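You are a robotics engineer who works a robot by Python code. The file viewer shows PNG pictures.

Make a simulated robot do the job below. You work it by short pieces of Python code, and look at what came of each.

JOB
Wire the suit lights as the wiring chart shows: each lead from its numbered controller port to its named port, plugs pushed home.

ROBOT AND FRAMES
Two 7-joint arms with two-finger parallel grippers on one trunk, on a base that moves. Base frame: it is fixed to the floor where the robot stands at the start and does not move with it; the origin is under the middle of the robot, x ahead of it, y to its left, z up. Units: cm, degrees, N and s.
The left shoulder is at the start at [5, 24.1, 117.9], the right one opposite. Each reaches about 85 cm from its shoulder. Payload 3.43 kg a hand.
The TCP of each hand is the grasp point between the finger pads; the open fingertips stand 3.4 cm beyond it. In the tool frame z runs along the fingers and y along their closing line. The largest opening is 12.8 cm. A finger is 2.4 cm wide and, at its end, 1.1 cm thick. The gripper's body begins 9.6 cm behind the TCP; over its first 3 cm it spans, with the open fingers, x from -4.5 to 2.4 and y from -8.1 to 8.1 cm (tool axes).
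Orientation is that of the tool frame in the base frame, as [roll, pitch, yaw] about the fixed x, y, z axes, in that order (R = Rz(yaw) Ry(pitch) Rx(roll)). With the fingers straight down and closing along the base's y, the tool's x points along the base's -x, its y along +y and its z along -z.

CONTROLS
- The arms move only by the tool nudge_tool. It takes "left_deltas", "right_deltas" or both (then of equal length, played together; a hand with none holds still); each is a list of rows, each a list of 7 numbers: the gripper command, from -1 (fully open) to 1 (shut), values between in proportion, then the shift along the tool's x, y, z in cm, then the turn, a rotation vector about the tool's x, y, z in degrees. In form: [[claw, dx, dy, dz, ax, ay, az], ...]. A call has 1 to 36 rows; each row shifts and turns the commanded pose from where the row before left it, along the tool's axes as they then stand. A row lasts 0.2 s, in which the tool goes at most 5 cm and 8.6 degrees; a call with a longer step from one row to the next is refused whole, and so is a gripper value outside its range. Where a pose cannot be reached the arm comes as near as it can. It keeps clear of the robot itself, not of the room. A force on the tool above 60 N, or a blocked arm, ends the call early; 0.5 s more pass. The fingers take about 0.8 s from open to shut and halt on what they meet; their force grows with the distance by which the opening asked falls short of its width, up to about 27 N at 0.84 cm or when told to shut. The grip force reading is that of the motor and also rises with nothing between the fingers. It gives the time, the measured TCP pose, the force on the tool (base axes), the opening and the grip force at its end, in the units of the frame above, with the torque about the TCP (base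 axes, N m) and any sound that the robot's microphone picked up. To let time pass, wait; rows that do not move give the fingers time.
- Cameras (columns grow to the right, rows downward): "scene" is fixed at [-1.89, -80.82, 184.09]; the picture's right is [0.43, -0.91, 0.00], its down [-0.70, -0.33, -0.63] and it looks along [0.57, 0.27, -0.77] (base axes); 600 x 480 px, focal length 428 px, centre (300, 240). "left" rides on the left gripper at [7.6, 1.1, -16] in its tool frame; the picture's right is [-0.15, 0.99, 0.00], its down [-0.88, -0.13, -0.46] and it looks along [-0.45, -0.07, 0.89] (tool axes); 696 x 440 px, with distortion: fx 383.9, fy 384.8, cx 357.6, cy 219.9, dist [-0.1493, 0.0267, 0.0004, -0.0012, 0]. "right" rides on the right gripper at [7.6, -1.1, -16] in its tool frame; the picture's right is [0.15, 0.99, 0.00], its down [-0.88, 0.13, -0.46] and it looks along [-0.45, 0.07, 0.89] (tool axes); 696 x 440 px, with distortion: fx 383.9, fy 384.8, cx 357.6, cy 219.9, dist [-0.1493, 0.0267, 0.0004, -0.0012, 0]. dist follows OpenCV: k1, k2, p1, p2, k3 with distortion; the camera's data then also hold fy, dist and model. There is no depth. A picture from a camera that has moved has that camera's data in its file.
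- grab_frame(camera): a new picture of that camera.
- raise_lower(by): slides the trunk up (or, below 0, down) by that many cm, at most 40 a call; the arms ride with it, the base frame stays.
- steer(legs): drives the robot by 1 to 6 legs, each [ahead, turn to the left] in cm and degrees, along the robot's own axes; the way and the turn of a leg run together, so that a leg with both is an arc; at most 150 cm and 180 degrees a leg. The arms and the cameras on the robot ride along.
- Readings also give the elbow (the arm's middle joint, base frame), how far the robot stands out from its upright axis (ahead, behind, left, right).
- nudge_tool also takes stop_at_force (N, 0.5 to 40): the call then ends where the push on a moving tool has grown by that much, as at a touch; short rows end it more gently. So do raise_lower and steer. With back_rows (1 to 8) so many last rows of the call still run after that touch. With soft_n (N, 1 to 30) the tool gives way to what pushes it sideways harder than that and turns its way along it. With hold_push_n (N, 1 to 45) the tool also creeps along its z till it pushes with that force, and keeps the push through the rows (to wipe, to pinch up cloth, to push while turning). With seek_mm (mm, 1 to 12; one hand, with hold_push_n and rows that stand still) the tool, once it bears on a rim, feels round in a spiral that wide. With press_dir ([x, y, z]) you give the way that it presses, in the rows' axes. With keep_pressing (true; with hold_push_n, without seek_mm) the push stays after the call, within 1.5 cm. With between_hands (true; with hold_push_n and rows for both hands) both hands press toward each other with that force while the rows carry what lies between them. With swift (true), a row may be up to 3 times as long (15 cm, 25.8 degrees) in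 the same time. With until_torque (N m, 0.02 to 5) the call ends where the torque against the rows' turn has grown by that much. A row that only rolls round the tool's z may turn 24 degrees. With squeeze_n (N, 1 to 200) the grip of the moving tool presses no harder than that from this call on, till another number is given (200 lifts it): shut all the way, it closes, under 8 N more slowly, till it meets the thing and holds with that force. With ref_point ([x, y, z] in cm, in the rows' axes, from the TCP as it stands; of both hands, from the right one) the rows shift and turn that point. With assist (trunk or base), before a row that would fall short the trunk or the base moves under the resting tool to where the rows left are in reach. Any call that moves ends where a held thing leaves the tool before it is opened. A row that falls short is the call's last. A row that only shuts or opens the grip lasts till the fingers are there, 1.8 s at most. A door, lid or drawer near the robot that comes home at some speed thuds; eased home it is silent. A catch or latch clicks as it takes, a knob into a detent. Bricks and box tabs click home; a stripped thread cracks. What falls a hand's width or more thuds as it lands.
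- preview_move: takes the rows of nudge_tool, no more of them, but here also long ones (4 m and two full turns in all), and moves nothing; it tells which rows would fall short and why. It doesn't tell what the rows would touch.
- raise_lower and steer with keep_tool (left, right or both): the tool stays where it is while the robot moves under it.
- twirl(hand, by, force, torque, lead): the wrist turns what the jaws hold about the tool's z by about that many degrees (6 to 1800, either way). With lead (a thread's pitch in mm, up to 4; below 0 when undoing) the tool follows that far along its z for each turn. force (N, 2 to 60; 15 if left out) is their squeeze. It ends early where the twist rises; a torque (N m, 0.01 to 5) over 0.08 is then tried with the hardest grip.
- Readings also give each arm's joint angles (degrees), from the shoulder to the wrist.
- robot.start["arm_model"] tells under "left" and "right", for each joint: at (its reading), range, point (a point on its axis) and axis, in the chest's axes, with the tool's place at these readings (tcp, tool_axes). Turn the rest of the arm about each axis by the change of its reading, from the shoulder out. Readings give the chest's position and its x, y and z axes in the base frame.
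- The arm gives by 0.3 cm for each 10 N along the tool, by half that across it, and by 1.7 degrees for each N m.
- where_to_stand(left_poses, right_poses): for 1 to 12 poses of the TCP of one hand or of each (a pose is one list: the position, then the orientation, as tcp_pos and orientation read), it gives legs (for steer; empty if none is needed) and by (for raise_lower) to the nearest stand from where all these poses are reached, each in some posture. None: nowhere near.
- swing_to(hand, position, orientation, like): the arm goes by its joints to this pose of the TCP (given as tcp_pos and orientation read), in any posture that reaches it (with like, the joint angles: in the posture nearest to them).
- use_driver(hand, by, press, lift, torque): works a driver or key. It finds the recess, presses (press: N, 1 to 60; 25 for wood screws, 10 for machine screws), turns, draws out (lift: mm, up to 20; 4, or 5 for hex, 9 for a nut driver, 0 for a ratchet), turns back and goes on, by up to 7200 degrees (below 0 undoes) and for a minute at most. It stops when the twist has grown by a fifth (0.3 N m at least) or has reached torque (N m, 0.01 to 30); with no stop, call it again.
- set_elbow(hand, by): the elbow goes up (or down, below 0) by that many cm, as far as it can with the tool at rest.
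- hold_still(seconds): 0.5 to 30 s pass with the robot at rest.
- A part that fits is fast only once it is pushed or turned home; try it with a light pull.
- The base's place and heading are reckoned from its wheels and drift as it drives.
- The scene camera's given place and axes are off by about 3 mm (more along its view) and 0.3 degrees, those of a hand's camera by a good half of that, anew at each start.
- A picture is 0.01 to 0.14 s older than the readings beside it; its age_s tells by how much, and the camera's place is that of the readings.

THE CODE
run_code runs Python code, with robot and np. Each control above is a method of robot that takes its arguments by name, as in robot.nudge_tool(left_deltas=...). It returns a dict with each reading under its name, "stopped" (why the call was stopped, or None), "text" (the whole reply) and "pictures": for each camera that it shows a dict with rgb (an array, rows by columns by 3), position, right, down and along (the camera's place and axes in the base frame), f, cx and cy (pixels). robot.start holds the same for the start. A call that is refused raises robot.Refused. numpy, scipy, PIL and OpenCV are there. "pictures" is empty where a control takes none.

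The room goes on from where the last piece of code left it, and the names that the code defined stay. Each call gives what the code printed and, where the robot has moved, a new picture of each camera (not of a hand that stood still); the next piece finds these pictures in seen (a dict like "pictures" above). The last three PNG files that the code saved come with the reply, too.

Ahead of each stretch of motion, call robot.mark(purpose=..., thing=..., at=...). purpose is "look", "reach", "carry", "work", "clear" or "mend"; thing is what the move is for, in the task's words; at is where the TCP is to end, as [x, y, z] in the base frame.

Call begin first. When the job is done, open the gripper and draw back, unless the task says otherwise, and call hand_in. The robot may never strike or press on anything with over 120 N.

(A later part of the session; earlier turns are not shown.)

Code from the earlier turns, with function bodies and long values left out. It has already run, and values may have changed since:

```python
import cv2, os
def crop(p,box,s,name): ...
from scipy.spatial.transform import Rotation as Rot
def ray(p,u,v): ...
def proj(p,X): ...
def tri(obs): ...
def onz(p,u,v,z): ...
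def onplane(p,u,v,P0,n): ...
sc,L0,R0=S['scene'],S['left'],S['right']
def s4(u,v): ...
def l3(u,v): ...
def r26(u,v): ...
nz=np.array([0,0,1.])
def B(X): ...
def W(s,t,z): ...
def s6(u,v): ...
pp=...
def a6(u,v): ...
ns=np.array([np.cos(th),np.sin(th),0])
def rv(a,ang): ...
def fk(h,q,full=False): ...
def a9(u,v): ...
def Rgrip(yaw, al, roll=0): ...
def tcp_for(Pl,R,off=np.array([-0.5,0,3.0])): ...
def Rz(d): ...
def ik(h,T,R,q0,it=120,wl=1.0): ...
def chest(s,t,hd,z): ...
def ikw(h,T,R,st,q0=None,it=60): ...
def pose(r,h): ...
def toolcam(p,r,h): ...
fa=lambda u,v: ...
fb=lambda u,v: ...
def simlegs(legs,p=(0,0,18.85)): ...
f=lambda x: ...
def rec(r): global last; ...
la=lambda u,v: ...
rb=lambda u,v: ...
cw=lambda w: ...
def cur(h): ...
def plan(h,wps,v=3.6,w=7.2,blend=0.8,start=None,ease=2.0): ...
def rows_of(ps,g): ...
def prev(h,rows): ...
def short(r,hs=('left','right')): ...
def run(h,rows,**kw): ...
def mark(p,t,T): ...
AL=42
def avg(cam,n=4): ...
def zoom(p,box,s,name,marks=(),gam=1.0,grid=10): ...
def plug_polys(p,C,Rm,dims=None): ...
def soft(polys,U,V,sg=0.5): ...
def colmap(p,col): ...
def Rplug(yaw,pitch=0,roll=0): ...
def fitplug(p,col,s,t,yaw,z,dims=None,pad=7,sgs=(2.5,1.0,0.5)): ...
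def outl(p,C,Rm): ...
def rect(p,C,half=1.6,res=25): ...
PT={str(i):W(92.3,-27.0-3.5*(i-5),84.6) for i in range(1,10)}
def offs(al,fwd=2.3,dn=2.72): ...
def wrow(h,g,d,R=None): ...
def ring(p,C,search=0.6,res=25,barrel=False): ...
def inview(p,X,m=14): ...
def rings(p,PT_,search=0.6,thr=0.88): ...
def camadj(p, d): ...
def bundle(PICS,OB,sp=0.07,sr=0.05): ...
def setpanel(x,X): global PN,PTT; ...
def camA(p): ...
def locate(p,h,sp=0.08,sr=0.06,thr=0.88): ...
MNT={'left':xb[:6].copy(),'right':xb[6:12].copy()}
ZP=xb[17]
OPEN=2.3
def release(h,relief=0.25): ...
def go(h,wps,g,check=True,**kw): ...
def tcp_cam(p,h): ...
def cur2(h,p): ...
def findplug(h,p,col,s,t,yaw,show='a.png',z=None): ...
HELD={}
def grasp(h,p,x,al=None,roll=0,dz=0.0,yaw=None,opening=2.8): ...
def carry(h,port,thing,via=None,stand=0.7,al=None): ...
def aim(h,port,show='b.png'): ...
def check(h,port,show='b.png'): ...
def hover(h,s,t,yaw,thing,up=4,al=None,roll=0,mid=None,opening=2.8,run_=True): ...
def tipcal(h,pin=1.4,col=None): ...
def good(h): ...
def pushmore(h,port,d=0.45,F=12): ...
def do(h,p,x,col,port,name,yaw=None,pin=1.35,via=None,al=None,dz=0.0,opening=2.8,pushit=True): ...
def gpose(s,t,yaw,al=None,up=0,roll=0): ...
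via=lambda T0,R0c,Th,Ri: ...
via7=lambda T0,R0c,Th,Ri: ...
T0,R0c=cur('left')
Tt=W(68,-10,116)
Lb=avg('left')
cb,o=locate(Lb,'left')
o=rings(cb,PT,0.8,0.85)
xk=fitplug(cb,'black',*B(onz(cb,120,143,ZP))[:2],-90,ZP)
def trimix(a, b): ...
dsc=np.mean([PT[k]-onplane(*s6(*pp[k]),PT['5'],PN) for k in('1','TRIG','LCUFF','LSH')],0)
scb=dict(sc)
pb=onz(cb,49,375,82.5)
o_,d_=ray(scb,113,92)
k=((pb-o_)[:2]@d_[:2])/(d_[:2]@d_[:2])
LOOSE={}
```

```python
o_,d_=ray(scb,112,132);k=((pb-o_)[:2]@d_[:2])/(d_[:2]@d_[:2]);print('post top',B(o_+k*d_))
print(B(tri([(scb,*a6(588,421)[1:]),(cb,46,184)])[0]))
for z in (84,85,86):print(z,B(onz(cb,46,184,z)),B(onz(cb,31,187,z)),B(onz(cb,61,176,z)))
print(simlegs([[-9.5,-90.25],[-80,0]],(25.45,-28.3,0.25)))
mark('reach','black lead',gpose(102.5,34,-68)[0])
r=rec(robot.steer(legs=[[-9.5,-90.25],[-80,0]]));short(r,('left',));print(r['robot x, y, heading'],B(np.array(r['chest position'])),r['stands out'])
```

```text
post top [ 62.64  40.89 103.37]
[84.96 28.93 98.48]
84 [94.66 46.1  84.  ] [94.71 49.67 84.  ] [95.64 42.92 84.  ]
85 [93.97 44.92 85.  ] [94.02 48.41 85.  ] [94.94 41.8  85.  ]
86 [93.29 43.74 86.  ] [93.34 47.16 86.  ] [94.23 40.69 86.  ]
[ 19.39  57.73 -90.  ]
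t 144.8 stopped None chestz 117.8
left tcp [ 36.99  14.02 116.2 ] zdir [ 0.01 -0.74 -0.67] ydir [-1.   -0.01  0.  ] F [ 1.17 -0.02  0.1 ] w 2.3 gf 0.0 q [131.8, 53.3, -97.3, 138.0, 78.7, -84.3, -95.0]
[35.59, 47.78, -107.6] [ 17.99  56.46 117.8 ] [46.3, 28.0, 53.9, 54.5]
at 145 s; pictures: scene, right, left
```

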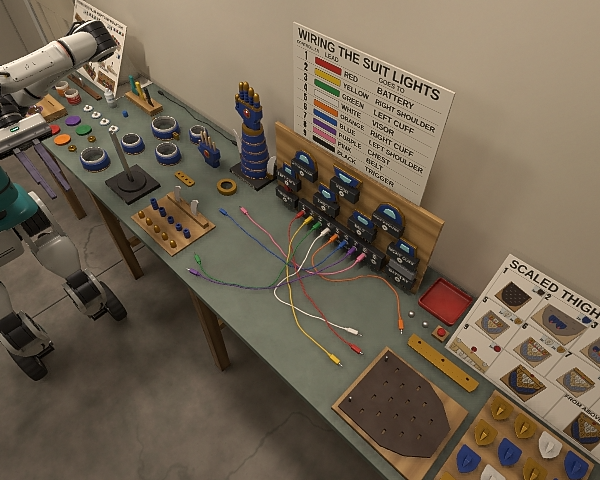

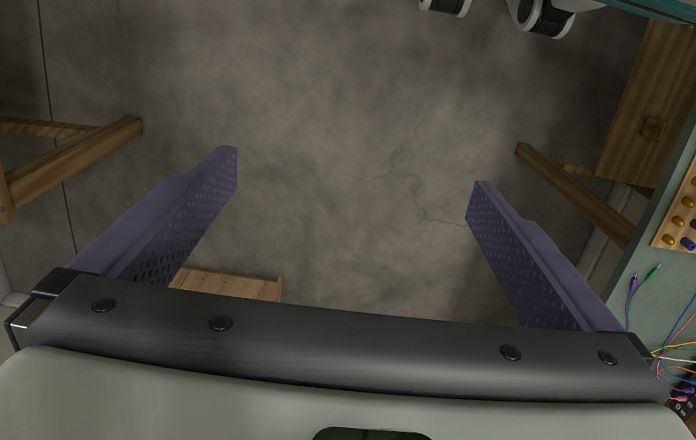

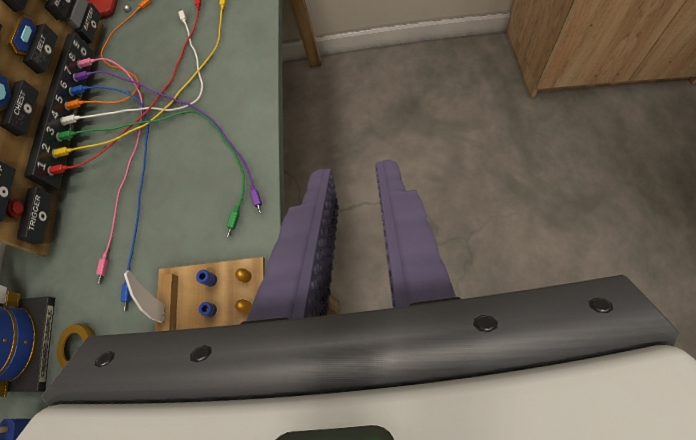

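```python
Lc=avg('left');cc=camadj(Lc,MNT['left']);sc2=seen['scene']
for col,q in [('pink',(102,268)),('blue',(125,293))]:
    X=B(onz(cc,*q,ZP));print(col,fitplug(cc,col,X[0],X[1],88,ZP)-LOOSE[col])
for col,q,y in [('green',(233,219),60),('purple',(255,198),120)]:
    X=B(onz(cc,*q,ZP));LOOSE[col]=fitplug(cc,col,X[0],X[1],y,ZP);print(col,LOOSE[col])
print('cabinet',B(onz(cc,533,95,0)),B(onz(cc,695,75,0)),B(onz(cc,508,38,0)),'leg',B(onz(cc,316,67,0)),'wall',B(onz(cc,400,50,0)))
cr=camadj(seen['right'],MNT['right']);print('easel',B(onz(cr,140,127,0)),'cab',B(onz(cr,282,277,0)),B(onz(cr,182,268,0)))
Th,Rh=gpose(100.0,35.5,-68,44,9)
wps=[(W(60,35,117),Rgrip(-80,43)),(W(86,42,107),Rgrip(-68,44)),(Th,Rh)]
ps=plan('left',wps,blend=1.5);rows=rows_of(ps,cw(2.5));print(len(rows),prev('left',rows))
Tg,Rg=gpose(102.5,34,-68,44);print(prev('left',rows+rows_of([(Th,Rh),(Tg,Rg)],0)))
q=last['left_joint angles'];c0=np.array(last['chest position']);C0=np.array(last['chest axes'])
print(C0,B(C0[:,0]))
for T,R in ps[::3]+[(Tg,Rg)]:
    q,e,m=ik('left',C0.T@(T-c0),C0.T@R,q,20,0.3);_,_,pj,_=fk('left',q,True);print(B(T),np.round(q),'elbow',B(C0@pj[3]+c0),'wrist',B(C0@pj[5]+c0),round(e,1))
```

```text
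pink [ 0.17 -0.83 -1.6 ]
blue [ 0.32 -0.54 10.82]
green [58.9  -1.55 71.58]
purple [ 55.26  -4.79 106.15]
cabinet [-32.34 -75.93   0.  ] [-113.57  -80.22    0.  ] [ -30.31 -109.11    0.  ] leg [  58.52 -105.76    0.  ] wall [  19.74 -108.87    0.  ]
easel [-93.23 -13.94   0.  ] cab [-30.9  -75.11   0.  ] [-78.12 -78.77   0.  ]
25 left hand would fall short: row 3, 4, 5, 6, 7, 8, 9, 10, 11, 12, 13, 14 (row 3: joint 4 at its end (1 is at the shoulder); short by 2.0 cm and 1.0 degrees; another posture of the arm reaches the last pose; with assist the robot looks for a place from which the rows are in reach)
left hand would fall short: row 3, 4, 5, 6, 7, 8, 9, 10, 11, 12, 13, 14, 15, 16, 17, 18, 19, 20, 21, 22, 23, 24, 25, 26 (row 3: joint 4 at its end (1 is at the shoulder); short by 2.0 cm and 1.0 degrees; another posture of the arm reaches the last pose; with assist the robot looks for a place from which the rows are in reach)
[[-0.3  -0.95 -0.  ]
 [ 0.95 -0.3   0.  ]
 [-0.   -0.    1.  ]] [-0.59  0.8  -0.  ]
[ 36.99  14.02 116.2 ] [170. -23.  -7.  99. 164. -38. 127.] elbow [  3.77  55.88 146.15] wrist [ 23.54  33.28 147.48] 28.4
[ 42.14  18.71 116.38] [170. -23. -13.  92. 164. -44. 121.] elbow [  3.91  56.01 146.06] wrist [ 26.6   36.6  149.49] 30.5
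[ 49.85  25.75 116.64] [170. -23. -20.  80. 164. -53. 116.] elbow [  4.05  56.18 145.96] wrist [ 29.46  41.98 153.48] 35.8
[ 57.72  32.4  116.58] [170. -23. -24.  68. 164. -59. 112.] elbow [  4.13  56.29 145.9 ] wrist [ 30.12  47.07 157.85] 43.8
[ 66.52  36.64 114.42] [170. -23. -27.  60. 164. -59. 110.] elbow [  4.16  56.35 145.86] wrist [ 29.56  50.36 160.79] 55.2
[ 75.92  39.27 110.86] [170. -23. -28.  55. 164. -54. 109.] elbow [  4.18  56.39 145.84] wrist [ 29.01  52.21 162.27] 68.1
[ 84.92  41.   106.53] [170. -23. -29.  53. 164. -48. 108.] elbow [  4.2   56.42 145.83] wrist [ 28.85  53.06 162.7 ] 80.9
[92.32 39.89 99.83] [170. -23. -29.  57. 164. -37. 105.] elbow [  4.2   56.43 145.82] wrist [ 29.62  52.1  161.28] 93.1
[98.54 37.89 92.86] [170. -23. -29.  62. 164. -26. 103.] elbow [  4.2   56.42 145.83] wrist [ 30.39  50.47 159.32] 104.6
[101.61  36.21  83.23] [170. -23. -29.  72. 164. -12. 100.] elbow [  4.2   56.43 145.82] wrist [ 31.52  47.97 155.08] 114.1
at 145 s; pictures: scene
```

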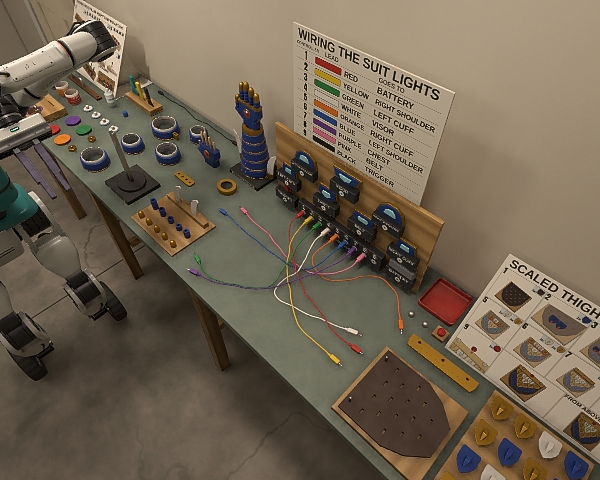

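```python
Th,Rh=gpose(100.2,35.0,-68,44,9)
wps=[(W(62,17,116),Rgrip(-80,43)),(W(80,31,112),Rgrip(-68,44)),(W(91,38,103),Rgrip(-68,44)),(Th,Rh)]
ps=plan('left',wps,blend=1.5);rows=rows_of(ps,cw(2.3));print(len(rows),prev('left',rows))
Tg,Rg=gpose(102.7,33.3,-68,44);print(prev('left',rows+rows_of([(Th,Rh),(Tg,Rg)],0)))
def simarm(ps,step=3):
    q=last['left_joint angles'];c0=np.array(last['chest position']);C0=np.array(last['chest axes']).T
    for i,(T,R) in enumerate(ps):
        q,e,m=ik('left',C0.T@(T-c0),C0.T@R,q,18,0.2);_,_,pj,_=fk('left',q,True)
        if i%step==0 or i==len(ps)-1:print(B(T),np.round(q),'elbow',B(C0@pj[3]+c0),'wrist',B(C0@pj[5]+c0),round(e,1))
simarm(ps+[(Tg,Rg)])
```

```text
24 left hand would fall short: row 15, 16, 17, 18, 19, 20, 21, 22, 23, 24 (row 15: joint 7 at its end (1 is at the shoulder); short by 1.6 cm and 0.0 degrees; another posture of the arm reaches the last pose; with assist the robot looks for a place from which the rows are in reach)
left hand would fall short: row 15, 16, 17, 18, 19, 20, 21, 22, 23, 24, 25 (row 15: joint 7 at its end (1 is at the shoulder); short by 1.6 cm and 0.0 degrees; another posture of the arm reaches the last pose; with assist the robot looks for a place from which the rows are in reach)
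[ 36.99  14.02 116.2 ] [131.  53. -97. 138.  79. -85. -95.] elbow [ 66.23  37.26 130.91] wrist [ 36.76  31.45 132.11] 0.0
[ 44.02  14.86 116.14] [ 131.   69.  -96.  140.   79.  -86. -106.] elbow [ 70.6   42.61 126.27] wrist [ 43.    32.21 132.11] 0.0
[ 54.51  16.21 116.03] [ 130.   89.  -93.  138.   80.  -87. -126.] elbow [ 73.22  50.77 119.25] wrist [ 52.31  33.39 132.07] 0.0
[ 64.21  19.34 115.31] [ 128.  105.  -88.  133.   81.  -88. -144.] elbow [ 72.53  57.63 113.98] wrist [ 60.7   36.2  131.44] 0.0
[ 72.66  25.29 113.59] [ 125.  120.  -82.  129.   82.  -88. -160.] elbow [ 69.73  64.14 110.04] wrist [ 67.64  41.63 129.86] 0.0
[ 80.68  31.25 110.69] [ 119.  132.  -79.  120.   84.  -82. -172.] elbow [ 66.24  69.51 108.82] wrist [ 74.54  47.11 127.06] 1.2
[ 88.12  35.85 105.13] [ 112.  138.  -84.  107.   90.  -69. -172.] elbow [ 63.89  72.77 109.85] wrist [ 81.73  51.58 121.53] 7.3
[94.97 37.47 97.75] [ 120.  136.  -95.   89.   90.  -64. -172.] elbow [ 64.9   70.45 107.33] wrist [ 88.54  53.18 114.15] 12.9
[99.31 37.21 92.23] [ 129.  131. -104.   73.   90.  -62. -172.] elbow [ 66.47  66.96 105.45] wrist [ 92.86  52.91 108.63] 16.7
[101.81  35.51  83.23] [ 145.  128. -118.   54.   91.  -56. -172.] elbow [ 67.39  62.   102.61] wrist [95.29 51.2  99.67] 21.5
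at 145 s; pictures: scene
```

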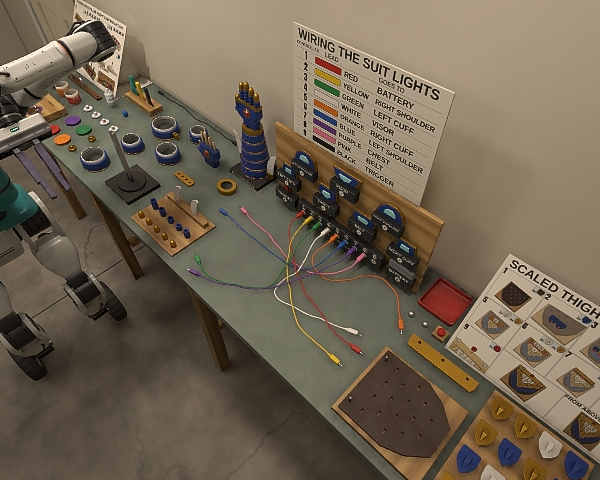

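```python
c0=np.array(last['chest position']);C0=np.array(last['chest axes']).T;qa=np.array(last['left_joint angles'])
Ts,Rs=W(86,39,110),Rgrip(-68,44)
for sd in ([100,120,-110,80,-40,45,-70],[70,120,-100,90,-20,30,-70],[125,115,-120,90,-60,50,-60]):
    qb,e,m=ik('left',C0.T@(Ts-c0),C0.T@Rs,sd,30,0.0);print(np.round(qb),e)
    for f in np.linspace(0,1,9):
        T,R,pj,_=fk('left',qa+(qb-qa)*f,True);print('  ',B(C0@T+c0),'z',B(C0@R[:,2]),'elbow',B(C0@pj[3]+c0))
    q,e,m=ik('left',C0.T@(Tg-c0),C0.T@Rg,qb,40,0.1);_,_,pj,_=fk('left',q,True);print('grasp',np.round(q),e,B(C0@pj[3]+c0))
```

```text
[ 72. 147. -76. 110. -56.  46. -25.] 3.0289482441043063
   [ 36.99  13.96 116.15] z [ 0.01 -0.74 -0.67] elbow [ 66.2   37.32 131.02]
   [ 39.12   7.46 121.08] z [-0.15 -0.89 -0.44] elbow [ 69.73  40.16 126.07]
   [ 45.76   3.51 125.91] z [-0.15 -0.98 -0.16] elbow [ 72.1   44.49 121.83]
   [ 54.26   3.05 128.87] z [-0.09 -0.99  0.07] elbow [ 73.2   49.96 118.77]
   [ 61.94   5.47 129.17] z [-0.06 -0.98  0.2 ] elbow [ 73.    56.09 117.2 ]
   [ 67.91   9.56 126.49] z [-0.08 -0.98  0.17] elbow [ 71.52  62.29 117.28]
   [ 73.16  15.14 121.01] z [-0.07 -1.   -0.02] elbow [ 68.8   68.01 118.96]
   [ 79.02  23.73 114.21] z [ 0.03 -0.93 -0.36] elbow [ 64.99  72.7  122.  ]
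   [ 85.22  37.1  109.38] z [ 0.23 -0.68 -0.7 ] elbow [ 60.22  75.93 126.02]
grasp [ 120.  118. -132.   54.  -48.   40.  -66.] 4.948288847900596e-15 [ 70.04  63.45 110.09]
[ 54. 147. -79. 110. -31.  35. -43.] 7.444095123698677
   [ 36.99  13.96 116.15] z [ 0.01 -0.74 -0.67] elbow [ 66.2   37.32 131.02]
   [ 39.34   8.03 117.91] z [-0.14 -0.84 -0.53] elbow [ 69.74  39.85 125.57]
   [ 45.88   3.73 119.22] z [-0.15 -0.93 -0.35] elbow [ 72.1   44.2  121.17]
   [ 54.71   2.38 119.23] z [-0.07 -0.98 -0.19] elbow [ 73.2   49.86 118.41]
   [ 63.47   4.27 117.96] z [ 0.01 -1.   -0.09] elbow [ 73.    56.13 117.68]
   [ 70.59   8.76 115.63] z [ 0.04 -1.   -0.08] elbow [ 71.52  62.22 119.06]
   [ 75.9   15.25 112.44] z [ 0.05 -0.98 -0.19] elbow [ 68.82  67.36 122.35]
   [ 80.09  23.87 109.05] z [ 0.07 -0.9  -0.43] elbow [ 65.04  70.9  127.1 ]
   [ 83.73  35.14 107.25] z [ 0.16 -0.69 -0.71] elbow [ 60.32  72.41 132.63]
grasp [ 106.  112. -136.   54.  -23.   35.  -77.] 3.603639795494553e-14 [ 71.18  62.34 113.48]
[100. 143. -73. 109. -79.  69. -14.] 3.2930318125748276e-14
   [ 36.99  13.96 116.15] z [ 0.01 -0.74 -0.67] elbow [ 66.2   37.32 131.02]
   [ 37.95   7.41 125.31] z [-0.19 -0.93 -0.33] elbow [ 69.59  40.51 126.95]
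   [ 43.46   5.27 134.77] z [-0.23 -0.97  0.07] elbow [ 71.93  44.63 123.08]
   [ 50.19   7.28 140.96] z [-0.23 -0.9   0.37] elbow [ 73.13  49.51 119.66]
   [ 55.71  10.92 142.12] z [-0.29 -0.83  0.48] elbow [ 73.13  54.92 116.89]
   [ 60.63  13.97 138.02] z [-0.35 -0.86  0.37] elbow [ 71.94  60.56 114.93]
   [ 67.36  17.22 129.57] z [-0.28 -0.96  0.08] elbow [ 69.6   66.13 113.86]
   [ 76.78  24.4  119.03] z [-0.04 -0.95 -0.32] elbow [ 66.19  71.31 113.7 ]
   [ 86.  39. 110.] z [ 0.27 -0.67 -0.69] elbow [ 61.86  75.81 114.39]
grasp [ 135.  124. -125.   54.  -73.   49.  -58.] 1.9037872546577192e-14 [ 68.51  63.18 105.61]
at 145 s; pictures: none, as the robot has not moved
```

```python
Ts,Rs=W(78,24,115),Rgrip(-68,44)
qb,e,m=ik('left',C0.T@(Ts-c0),C0.T@Rs,[90,115,-85,120,-70,55,-25],30,0.0);print(np.round(qb),e)
for f in np.linspace(0,1,7):
    T,R,pj,_=fk('left',qa+(qb-qa)*f,True);print('  ',B(C0@T+c0),'z',B(C0@R[:,2]),'elbow',B(C0@pj[3]+c0))
assert e<0.1
r=rec(robot.swing_to(hand='left',position=list(map(float,Ts)),orientation=list(map(float,Rot.from_matrix(Rs).as_euler('xyz',degrees=True))),like=list(map(float,qb))));short(r,('left',));print(B(np.array(r['left_elbow'])))
wps=[(W(90,35,105),Rs),(Th,Rh)]
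ps=plan('left',wps,blend=1.5);simarm(ps+[(Tg,Rg)])
print(prev('left',rows_of(ps+[(Tg,Rg)],cw(2.3))))
```

```text
[ 83. 123. -59. 118. -90.  67.  21.] 1.6926188044475674e-14
   [ 36.99  13.96 116.15] z [ 0.01 -0.74 -0.67] elbow [ 66.2   37.32 131.02]
   [ 36.11   6.83 128.11] z [-0.27 -0.94 -0.19] elbow [ 69.7   40.09 126.07]
   [ 40.33   7.07 138.73] z [-0.37 -0.89  0.28] elbow [ 72.06  44.41 121.93]
   [ 43.96  10.79 141.23] z [-0.5  -0.75  0.43] elbow [ 73.19  49.9  119.09]
   [ 48.1   12.39 134.4 ] z [-0.6  -0.78  0.18] elbow [ 73.02  56.02 117.88]
   [ 59.43  13.91 122.58] z [-0.35 -0.88 -0.32] elbow [ 71.56  62.16 118.43]
   [ 78.  24. 115.] z [ 0.27 -0.67 -0.69] elbow [ 68.87  67.69 120.67]
t 150.1 stopped None chestz 117.89
left tcp [ 78.02  23.94 115.05] zdir [ 0.27 -0.67 -0.69] ydir [-0.93 -0.38  0.  ] F [ 0.92 -0.21 -0.2 ] w 2.3 gf 0.1 q [79.4, 124.0, -57.7, 118.3, -88.2, 63.9, 20.7]
[ 68.22  67.83 122.14]
[ 78.02  23.94 115.05] [ 79. 124. -58. 118. -88.  64.  21.] elbow [ 68.5   68.01 121.88] wrist [ 71.66  39.69 131.44] 0.0
[ 82.41  27.99 111.36] [ 84. 131. -69. 115. -85.  58.   8.] elbow [ 66.42  71.26 120.48] wrist [ 76.05  43.73 127.75] 0.0
[ 88.94  33.44 105.44] [ 91. 135. -83. 104. -80.  53. -13.] elbow [ 64.94  73.16 117.66] wrist [ 82.57  49.18 121.83] 0.0
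[95.21 36.19 97.82] [100. 132. -97.  88. -74.  49. -32.] elbow [ 66.07  71.56 114.41] wrist [ 88.84  51.92 114.21] 0.0
[99.31 37.21 92.23] [ 108.  127. -107.   72.  -69.   48.  -46.] elbow [ 67.61  68.81 111.9 ] wrist [ 92.94  52.94 108.62] 0.0
[101.81  35.51  83.23] [ 128.  121. -129.   53.  -62.   44.  -61.] elbow [ 69.2   63.46 107.73] wrist [95.44 51.24 99.62] 0.0
every row is in reach
at 150 s; pictures: scene, left
```

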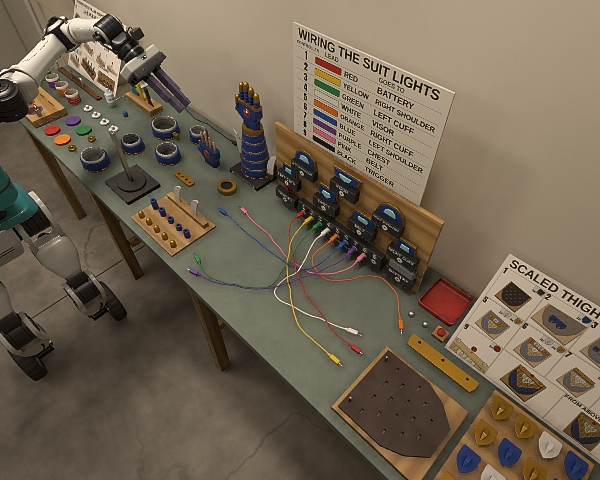

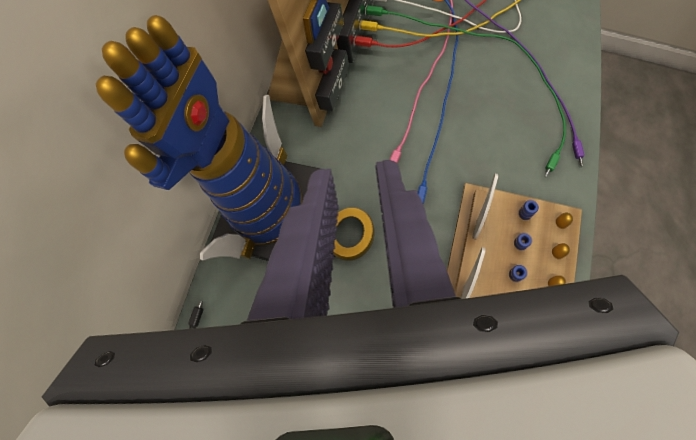

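```python
Ld=avg('left')
r=go('left',wps,cw(2.3),blend=1.5)
La=avg('left');ck=camadj(La,MNT['left'])
xk=findplug('left',La,'black',102.7,33.3,-89)
zoom(ck,(130,0,480,330),3,'b.png',gam=.8)
```

```text
t 153.0 stopped None chestz 117.81
left tcp [99.44 37.38 92.21] zdir [ 0.27 -0.66 -0.7 ] ydir [-0.93 -0.37 -0.  ] F [0.03 0.54 0.5 ] w 2.3 gf 0.1 q [109.8, 127.7, -106.6, 72.3, -70.5, 49.0, -45.4]
["left joints allow a turn about the tool's z of: [130.0, -290.0]"]
black plug at [102.63  33.63 -88.1 ]
at 153 s; pictures: scene, left, a.png, b.png
```

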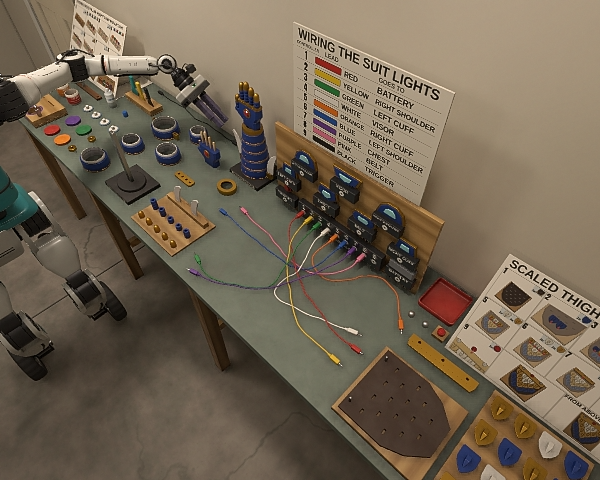

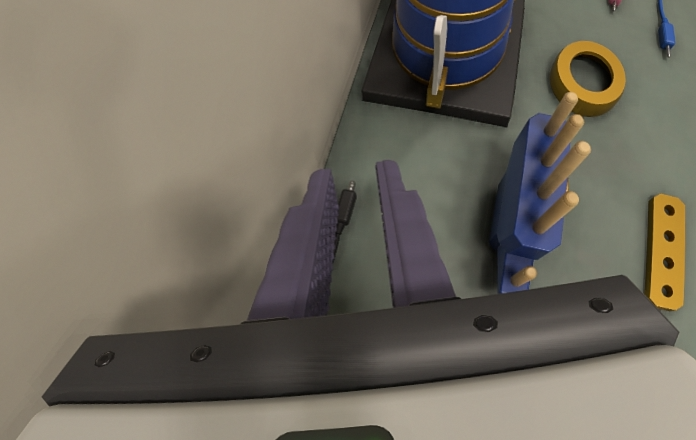

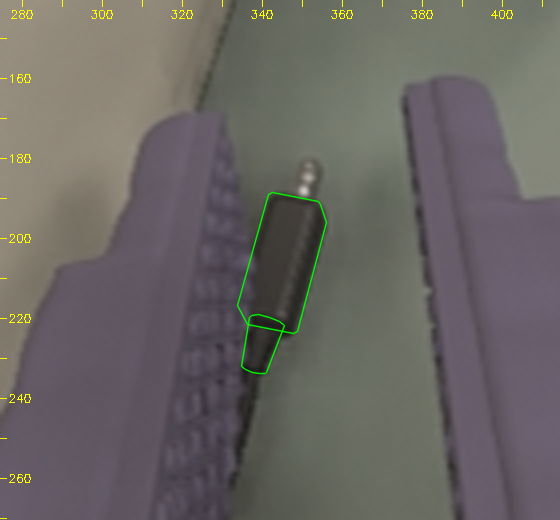

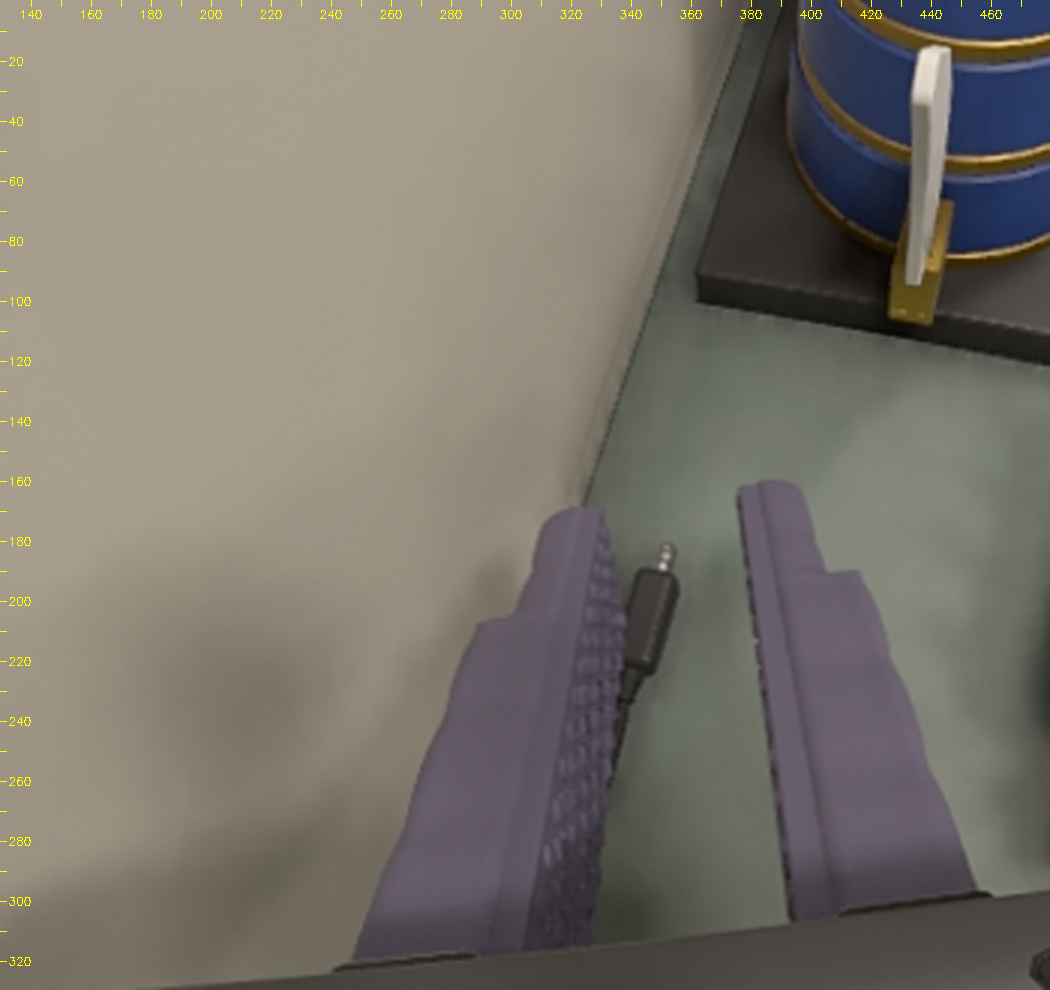

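```python
E=[B(onz(ck,*q,80)) for q in[(324,167),(345,100),(378,0)]];print(E)
g_=cv2.cvtColor(ck['rgb'],cv2.COLOR_RGB2GRAY).astype(np.float32)
ss=np.arange(104.5,108.5,0.1)
def prof(c,ts):
    g_=cv2.cvtColor(c['rgb'],cv2.COLOR_RGB2GRAY).astype(np.float32)
    uv=proj(c,np.array([[W(s,t,80) for s in ss] for t in ts])).astype(np.float32);return cv2.remap(g_,uv[...,0],uv[...,1],cv2.INTER_LINEAR).mean(0)
print(np.round(ss,1));print(np.round(prof(ck,np.arange(20,29,.3))),B(ck['position']));print(np.round(prof(cb,np.arange(42,56,.3))),B(cb['position']))
def handpts(T,R,w):
    P_=[[x,y*(w/2+1.1),z] for x in(-1.2,1.2) for y in(-1,1) for z in(3.4,-1.5)]+[[x,y*(w/2+1.4),z] for x in(-1.2,1.2) for y in(-1,1) for z in(-1.5,-9.6)]+[[x,y*6.1,z] for x in(-4.5,2.4) for y in(-1,1) for z in(-9.6,-12.6)]+[[x,y*6.6,z] for x in(-4.5,2.4) for y in(-1,1) for z in(-12.6,-18)]
    return B(T+np.array(P_)@R.T)
for yaw,al,roll in[(-68,44,0),(-65,44,0),(-68,44,-5),(-68,44,5),(-70,42,0)]:
    T,R=gpose(102.6,33.6,yaw,al,0,roll);hp=handpts(T,R,2.3);print(yaw,al,roll,'finger',hp[:16,0].max().round(2),'rail',hp[16:24,0].max().round(2),'body',hp[24:,0].max().round(2),'low',hp[16:,2].min().round(2),hp[:16,2].min().round(2),'min s',hp[:,0].min().round(1))
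for nm,a,b in [('finger',(62,174),(584,149)),('thumb',(67,197),(530,272)),('fin',(105,119),(441,20))]:
    cb2=dict(cb);cb2['position']=cb['position']+W(0.15,-0.45,0);X,e=tri([(cb2,*a),(ck,*b)]);print(nm,B(X),e)
cb2=dict(cb);print('cuff top',[B(tri([(scb,*a6(u,421)[1:]),(cb,46,184)])[0]) for u in(588,)])
for z in(84,85,86):print(z,B(onz(scb,*a6(588,421)[1:],z)),B(onz(cb,46,184,z)))
```

```text
[array([105.54,  30.48,  80.  ]), array([105.73,  23.57,  80.  ]), array([105.99,  10.56,  80.  ])]
[104.5 104.6 104.7 104.8 104.9 105.  105.1 105.2 105.3 105.4 105.5 105.6 105.7 105.8 105.9 106.  106.1 106.2 106.3 106.4 106.5 106.6 106.7 106.8
 106.9 107.  107.1 107.2 107.3 107.4 107.5 107.6 107.7 107.8 107.9 108.  108.1 108.2 108.3 108.4]
[ 63.  65.  67.  67.  67.  67.  67.  67.  67.  66.  59.  63.  83.  91.  93.  94.  93.  98. 102. 104. 106. 109. 111. 113. 115. 116. 117. 118. 119.
 119. 120. 120. 121. 121. 122. 122. 122. 122. 122. 123.] [ 95.8   42.81 108.87]
[ 93.  93.  92.  91.  90.  89.  89.  93. 101. 111. 118. 120. 121. 122. 122. 123. 125. 126. 129. 131. 134. 136. 139. 143. 146. 148. 150. 151. 152.
 152. 152. 152. 152. 152. 152. 152. 152. 152. 152. 152.] [ 61.47 -11.29 132.61]
-68 44 0 finger 105.02 rail 105.4 body 105.06 low 86.66 80.0 min s 89.6
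-65 44 0 finger 105.02 rail 104.91 body 104.45 low 86.66 80.0 min s 88.8
-68 44 -5 finger 105.11 rail 106.28 body 106.1 low 86.1 79.81 min s 90.6
-68 44 5 finger 104.92 rail 104.48 body 103.97 low 86.1 79.81 min s 88.6
-70 42 0 finger 105.02 rail 105.61 body 105.32 low 86.25 80.0 min s 90.0
finger [89.66 32.28 93.06] [0.07 0.07]
thumb [89.59 37.   86.9 ] [0.03 0.03]
fin [97.6  26.18 93.21] [0.02 0.02]
cuff top [array([84.96, 28.93, 98.48])]
84 [95.38 46.63 84.  ] [94.66 46.1  84.  ]
85 [94.67 45.4  85.  ] [93.97 44.92 85.  ]
86 [93.97 44.18 86.  ] [93.29 43.74 86.  ]
at 153 s; pictures: none, as the robot has not moved
```

```python
ALK=45
Tg,Rg=gpose(xk[0]+0.1,xk[1]+0.1,-64,ALK,0.03);hp=handpts(Tg,Rg,2.6);print(hp[:16,0].max(),hp[16:,0].max(),hp[16:,2].min())
T0,R0c=cur2('left',La)
ps=plan('left',[(Tg+nz*3.5-ns*0.2,Rg),(Tg,Rg,0.5)],v=1.0,start=(T0,R0c),blend=1,ease=1);rows=rows_of(ps,cw(2.6));print(len(rows),prev('left',rows))
r=run('left',rows,stop_at_force=5)
Lk=avg('left');xk2=findplug('left',Lk,'black',*xk)
```

```text
105.27931667540209 104.94714716197026 86.88893577750952
15 every row is in reach
t 157.2 stopped None chestz 117.82
left tcp [101.82  35.56  83.27] zdir [ 0.31 -0.64 -0.7 ] ydir [-0.9  -0.43 -0.  ] F [-0.06 -0.44 -0.2 ] w 2.6 gf 0.1 q [124.7, 122.4, -127.4, 58.4, -66.0, 40.0, -52.7]
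["left joints allow a turn about the tool's z of: [120.0, -280.0]"]
black plug at [ 101.93   34.94 -169.3 ]
at 157 s; pictures: scene, left, a.png
```

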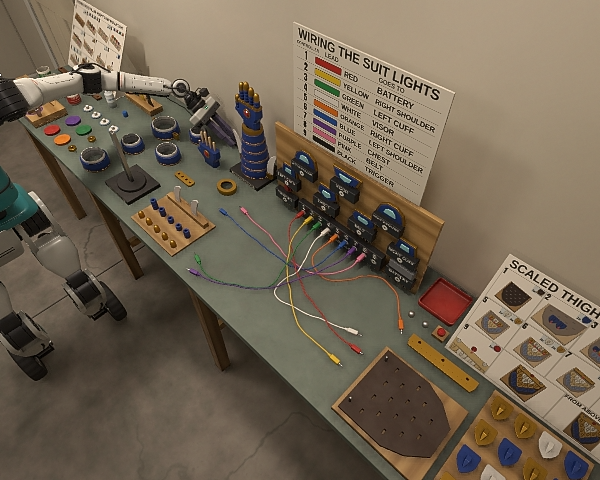

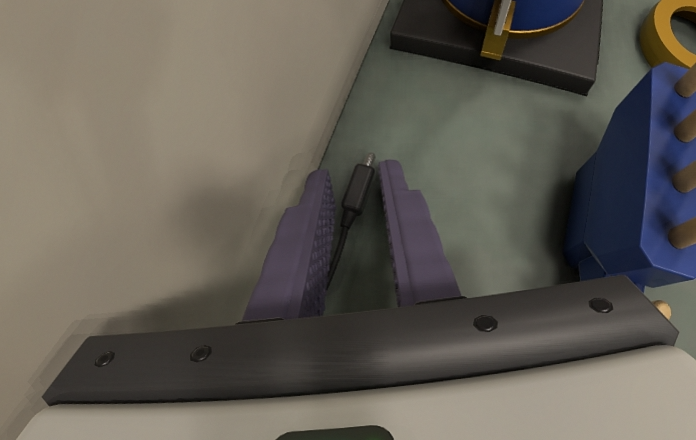

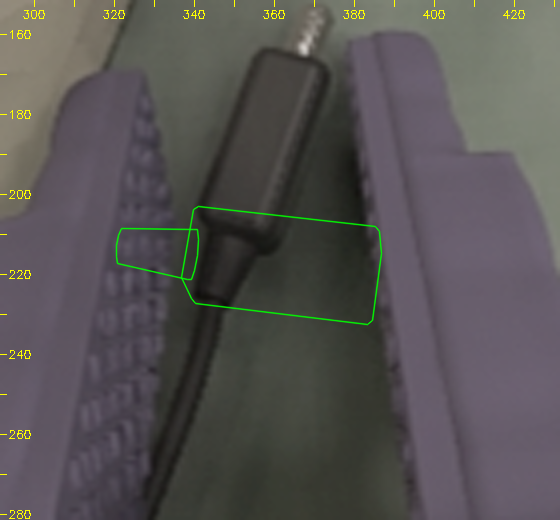

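```python
r=run('left',[[cw(2.0),0,0,0,0,0,0],[cw(1.5),0,0,0,0,0,0],[1.,0,0,0,0,0,0]])
q=avg('left');HELD['left']=dict(pic=q,al=ALK,x=xk,r=r)
c,tip=tipcal('left',0.95);zoom(c,(290,120,430,250),6,'a.png',[proj(c,tip)],gam=.6)
```

```text
t 159.2 stopped None chestz 117.82
left tcp [101.81  35.56  83.25] zdir [ 0.31 -0.64 -0.7 ] ydir [-0.9  -0.43 -0.  ] F [ 0.18  0.7  -0.1 ] w 1.09 gf 24.4 q [124.7, 122.4, -127.4, 58.4, -66.0, 40.0, -52.7]
["left joints allow a turn about the tool's z of: [120.0, -280.0]"]
tip cam [-0.21 -3.57 21.77] tool [1.02 0.04 4.95] px [353.86 156.97]
at 159 s; pictures: scene, left, a.png
```

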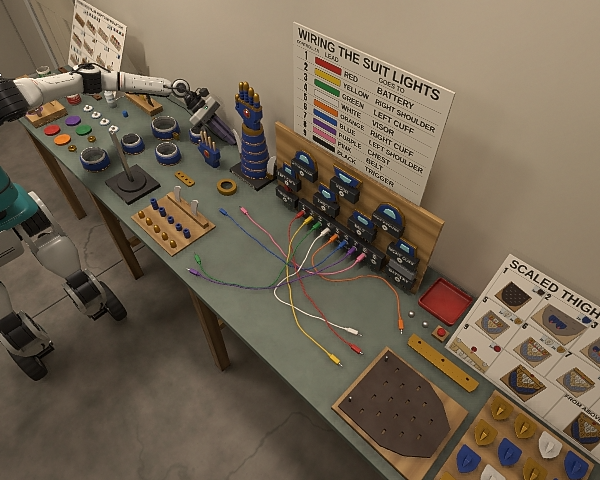

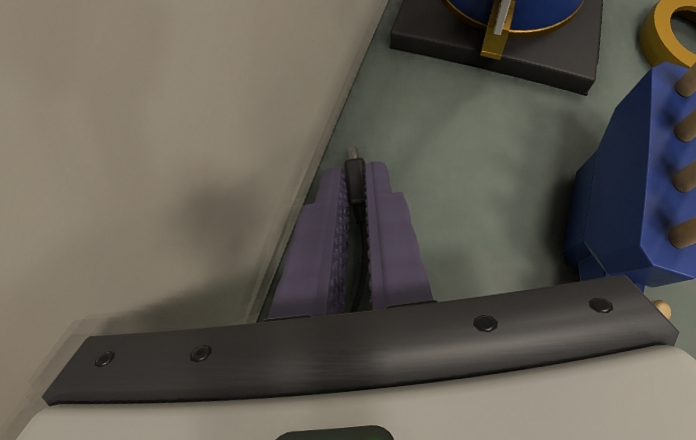

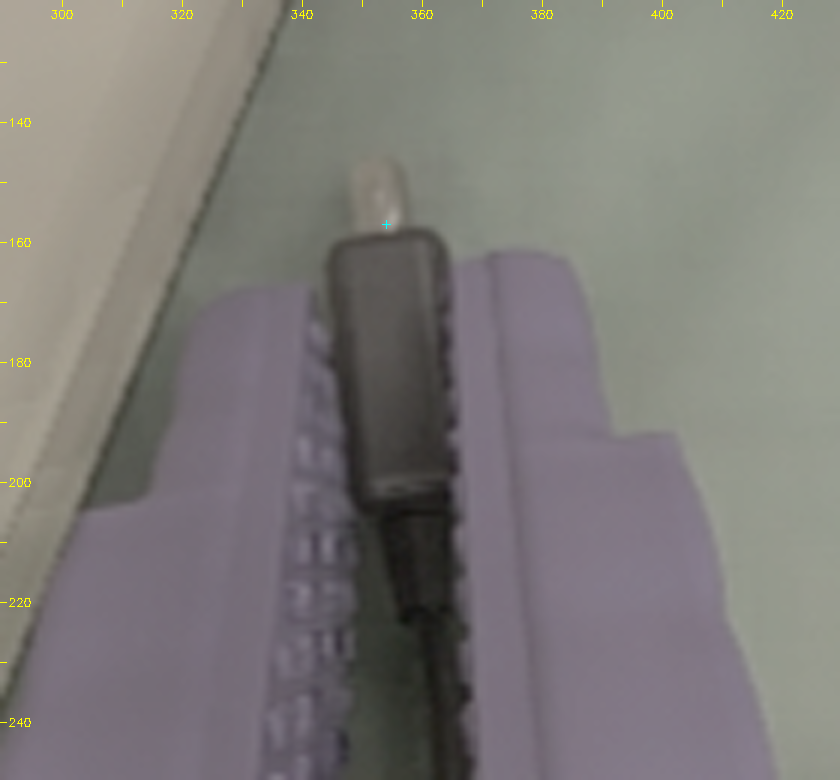

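```python
def tippx(h,u,v):
    H=HELD[h];c=camadj(H['pic'],MNT[h]);T,R=tcp_cam(H['pic'],h);tip=onz(c,u,v,ZP)
    H['tipC']=camA(c).T@(tip-c['position']);H['tipT']=R.T@(tip-T);print('tip cam',H['tipC'],'tool',H['tipT'])
tippx('left',352.5,145.9)
wA=[(W(100.8,37.5,91),Rgrip(-64,45),2.5),(W(99.3,45,110),Rgrip(-62,30)),(W(97.5,51,135),Rgrip(-58,12)),(W(92,49,148),Rgrip(-58,8))]
wB=[(W(78,32,149),Rgrip(-70,8)),(W(58,12,149),Rgrip(-85,8)),(W(39,5,148),Rgrip(-88.75,8))]
psA=plan('left',wA,v=3,blend=1.5);psB=plan('left',wB,v=3,blend=2,start=psA[-1],ease=4)
print(len(psA),len(psB),max(handpts(T,R,1.1)[:,0].max() for T,R in psA[2:]))
print(prev('left',rows_of(psA,1.)));print(prev('left',rows_of(psA[::3]+psB[::2]+psB[-1:],1.)))
simarm(psA+psB,5)
```

```text
tip cam [-0.29 -4.25 22.  ] tool [1.53 0.04 5.46]
27 29 104.75199303366279
every row is in reach
every row is in reach
[101.81  35.56  83.25] [ 125.  122. -128.   58.  -66.   40.  -53.] elbow [ 69.03  64.38 108.05] wrist [94.49 50.69 99.82] 0.0
[100.68  38.4   93.01] [ 106.  128. -106.   73.  -68.   45.  -43.] elbow [ 67.44  69.4  112.43] wrist [ 92.99  53.93 109.03] 0.0
[ 99.58  43.53 106.47] [ 99. 139. -85.  81. -64.  53. -41.] elbow [ 63.75  74.22 114.44] wrist [ 90.35  61.09 119.26] 0.0
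[ 98.55  47.51 120.47] [ 96. 142. -66.  81. -61.  60. -37.] elbow [ 62.31  75.74 116.38] wrist [ 87.72  66.44 129.48] 0.0
[ 97.01  50.31 134.55] [ 88. 139. -45.  74. -60.  66. -31.] elbow [ 62.98  75.1  119.96] wrist [ 84.91  69.87 139.83] 0.0
[ 92.28  49.1  147.33] [ 73. 138. -24.  68. -61.  70. -21.] elbow [ 63.03  73.56 126.25] wrist [ 79.89  68.91 150.7 ] 0.0
[ 89.9   46.45 148.15] [ 74. 136. -20.  73. -65.  71. -15.] elbow [ 63.86  72.92 125.73] wrist [ 78.13  66.64 151.43] 0.0
[ 80.73  35.44 148.76] [ 71. 132. -15.  91. -69.  66.   3.] elbow [ 65.37  71.02 126.23] wrist [ 71.81  57.04 152.05] 0.0
[ 70.7   24.71 149.  ] [ 57. 128.  -4. 102. -73.  58.  19.] elbow [ 66.56  67.22 129.8 ] wrist [ 64.82  47.33 152.28] 0.0
[ 60.05  14.71 148.95] [ 33. 131.  12. 106. -77.  46.  35.] elbow [ 65.28  61.96 136.15] wrist [ 57.14  37.9  152.23] 0.0
[ 47.26   8.07 148.43] [ 13. 143.  27. 106. -85.  40.  57.] elbow [ 60.13  56.45 142.83] wrist [ 46.06  31.41 151.71] 0.0
[ 39.   5. 148.] [ -2. 147.  45. 103. -95.  48.  69.] elbow [ 58.14  50.05 144.42] wrist [ 38.48  28.37 151.28] 0.0
at 159 s; pictures: scene
```

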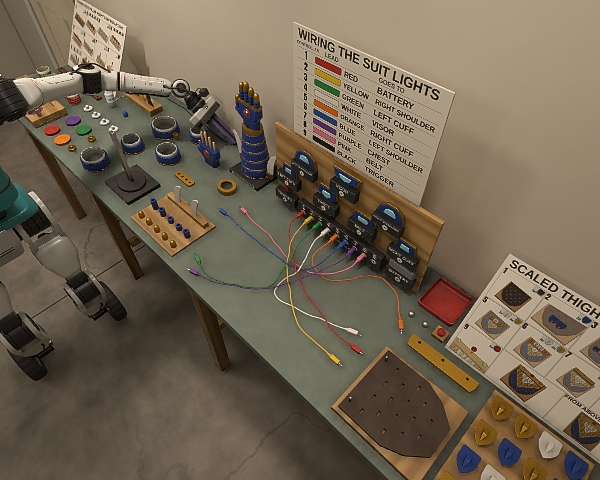

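```python
wA2=wA[:3]+[(W(92,49,149),Rgrip(-58,8)),(W(82,38,150),Rgrip(-66,8))]
psA=plan('left',wA2,v=3,blend=1.5,ease=3);rows=rows_of(psA,1.);print(len(rows))
mark('carry','black lead',W(82,38,150))
t=prev('left',rows);print(t)
if t=='every row is in reach':r=run('left',rows)
print(B(np.array(last['left_elbow'])))
g=avg('scene',2);crop(g,(60,0,280,220),4.5,'a.png')
```

```text
32
every row is in reach
t 165.8 stopped None chestz 117.76
left tcp [ 81.92  37.84 150.01] zdir [ 0.41 -0.9  -0.15] ydir [-0.91 -0.41 -0.  ] F [ 0.16 -0.16 -0.4 ] w 1.09 gf 24.3 q [68.4, 134.6, -14.0, 86.1, -65.3, 67.0, -1.1]
["left joints allow a turn about the tool's z of: [170.0, -180.0]"]
[ 63.96  71.71 127.66]
at 166 s; pictures: scene, left, a.png
```

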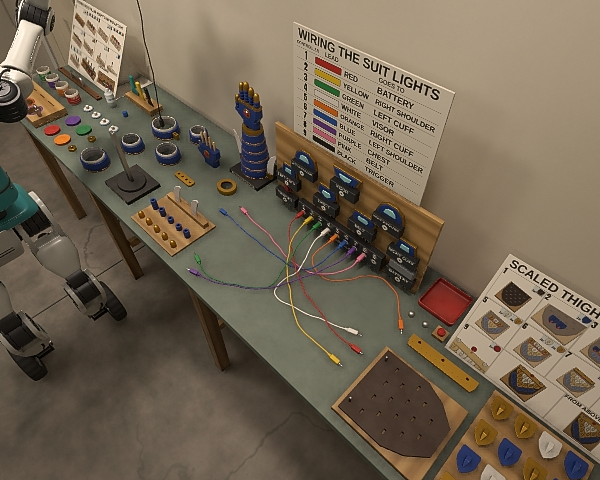

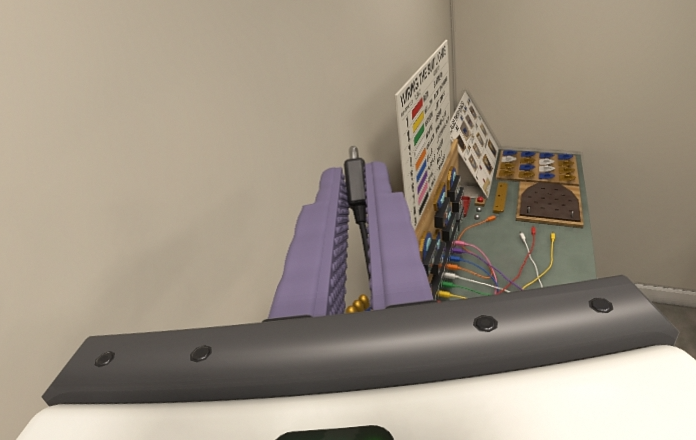

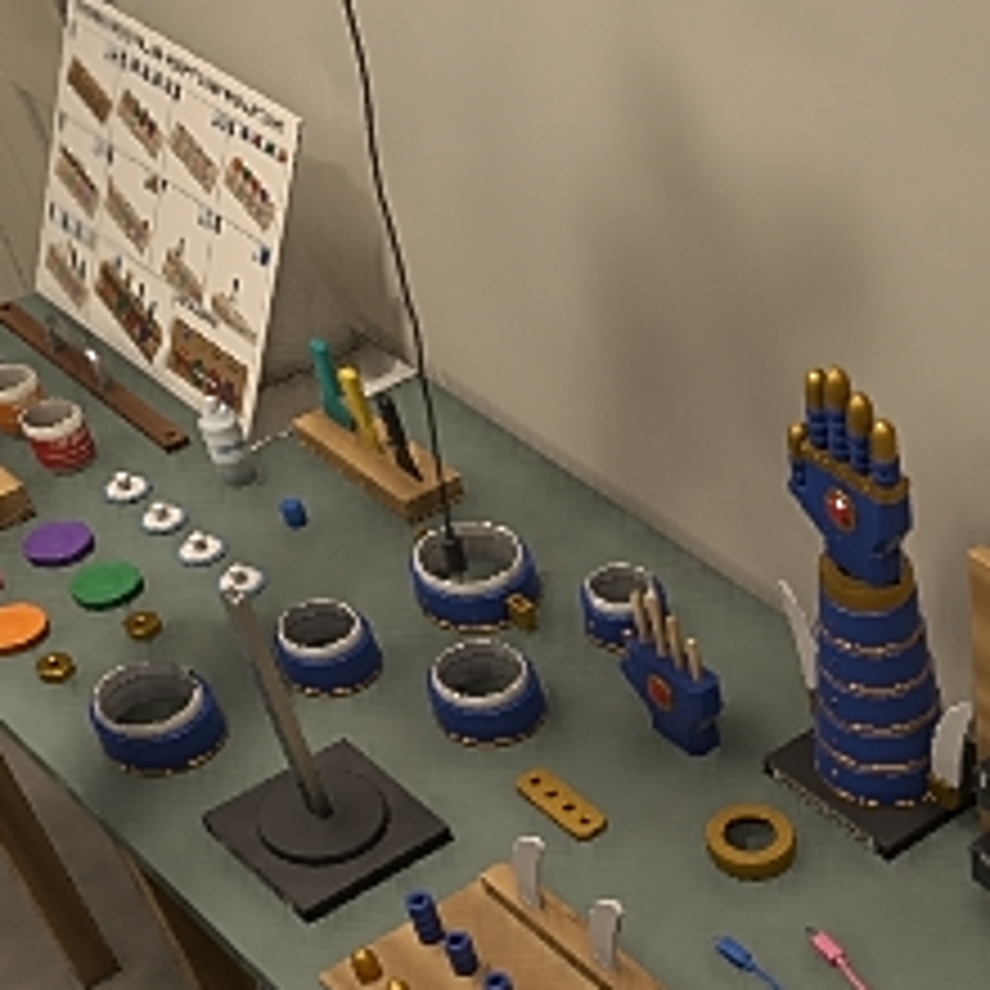

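```python
for s in(78,80,82,84):print(B(onplane(scb,160.5,123,s*ns,ns)))
c0=np.array(last['chest position']);C0=np.array(last['chest axes']).T;qa=np.array(last['left_joint angles'])
res=[]
for (s,t,z) in[(50,2,149),(58,2,149),(45,0,149)]:
  for al in(8,20):
    Ts,Rs=W(s,t,z),Rgrip(-88.75,al)
    for j3 in(-10,-30,-50,-70):
        qb,e,m=ik('left',C0.T@(Ts-c0),C0.T@Rs,[100,60,j3,80,-90,60,40],40,0.0)
        if e>0.1:continue
        Pp=np.array([B(C0@fk('left',qa+(qb-qa)*f)[0]+c0) for f in np.linspace(0,1,21)])
        print((s,t,z),al,np.round(qb),'zmin %.0f zmax %.0f post %.0f smax %.0f'%(Pp[:,2].min(),Pp[:,2].max(),np.linalg.norm(Pp[:,:2]-[62.8,40.5],axis=1).min(),Pp[:,0].max()),Pp[10])
```

```text
[78.   38.98 99.73]
[80.   43.3  96.57]
[82.   47.61 93.41]
[84.   51.93 90.25]
(50, 2, 149) 8 [ 112.   47.  -46.   95. -127.   86.   33.] zmin 139 zmax 150 post 19 smax 85 [ 78.81  14.86 138.79]
(50, 2, 149) 8 [ 116.   50.  -53.   95. -123.   83.   36.] zmin 138 zmax 150 post 19 smax 85 [ 79.01  14.92 138.47]
(50, 2, 149) 8 [ 121.   52.  -61.   95. -120.   79.   38.] zmin 138 zmax 150 post 19 smax 85 [ 79.14  14.87 138.14]
(50, 2, 149) 8 [ 127.   53.  -69.   95. -117.   76.   40.] zmin 138 zmax 150 post 19 smax 86 [ 79.18  14.69 137.78]
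(50, 2, 149) 20 [ 120.   42.  -50.   82. -120.   95.   28.] zmin 138 zmax 150 post 19 smax 86 [ 79.39  14.58 137.95]
(50, 2, 149) 20 [ 123.   43.  -55.   82. -117.   93.   30.] zmin 138 zmax 150 post 19 smax 86 [ 79.34  14.5  137.73]
(50, 2, 149) 20 [ 127.   45.  -62.   82. -113.   90.   31.] zmin 137 zmax 150 post 19 smax 86 [ 79.23  14.34 137.46]
(50, 2, 149) 20 [ 131.   46.  -69.   82. -109.   86.   32.] zmin 137 zmax 150 post 19 smax 86 [ 79.02  14.04 137.15]
(58, 2, 149) 8 [ 109.   54.  -41.   89. -122.   82.   22.] zmin 140 zmax 150 post 19 smax 85 [ 81.65  17.34 140.21]
(58, 2, 149) 8 [ 113.   57.  -49.   89. -118.   78.   24.] zmin 140 zmax 150 post 19 smax 86 [ 81.95  17.4  139.71]
(58, 2, 149) 8 [ 119.   59.  -57.   89. -115.   75.   26.] zmin 139 zmax 150 post 19 smax 86 [ 82.21  17.34 139.17]
(58, 2, 149) 8 [ 125.   61.  -67.   89. -112.   72.   28.] zmin 139 zmax 150 post 19 smax 86 [ 82.39  17.12 138.55]
(58, 2, 149) 20 [ 119.   48.  -47.   76. -118.   93.   17.] zmin 139 zmax 150 post 19 smax 86 [ 82.72  17.   138.73]
(58, 2, 149) 20 [ 122.   49.  -52.   76. -115.   90.   18.] zmin 138 zmax 150 post 19 smax 87 [ 82.71  16.89 138.37]
(58, 2, 149) 20 [ 125.   51.  -59.   76. -111.   87.   20.] zmin 138 zmax 150 post 19 smax 87 [ 82.65  16.68 137.93]
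(58, 2, 149) 20 [ 130.   52.  -67.   76. -107.   84.   21.] zmin 137 zmax 150 post 19 smax 87 [ 82.52  16.32 137.41]
(45, 0, 149) 8 [ 113.   40.  -50.   93. -131.   86.   38.] zmin 138 zmax 150 post 19 smax 85 [ 77.96  12.39 137.85]
(45, 0, 149) 8 [ 117.   43.  -57.   93. -128.   83.   41.] zmin 138 zmax 150 post 19 smax 85 [ 78.04  12.42 137.61]
(45, 0, 149) 8 [ 122.   45.  -64.   93. -124.   80.   43.] zmin 137 zmax 150 post 19 smax 86 [ 78.05  12.35 137.37]
(45, 0, 149) 8 [ 127.   46.  -72.   93. -121.   76.   45.] zmin 137 zmax 150 post 19 smax 86 [ 77.95  12.14 137.12]
(45, 0, 149) 20 [ 121.   35.  -54.   80. -123.   94.   33.] zmin 137 zmax 150 post 19 smax 86 [ 78.31  12.1  137.38]
(45, 0, 149) 20 [ 123.   37.  -58.   80. -119.   92.   34.] zmin 137 zmax 150 post 19 smax 86 [ 78.18  12.02 137.2 ]
(45, 0, 149) 20 [ 127.   38.  -64.   80. -116.   89.   36.] zmin 137 zmax 150 post 19 smax 86 [ 77.99  11.85 137.01]
(45, 0, 149) 20 [ 131.   40.  -71.   80. -111.   85.   37.] zmin 137 zmax 150 post 19 smax 86 [ 77.67  11.56 136.8 ]
at 166 s; pictures: none, as the robot has not moved
```

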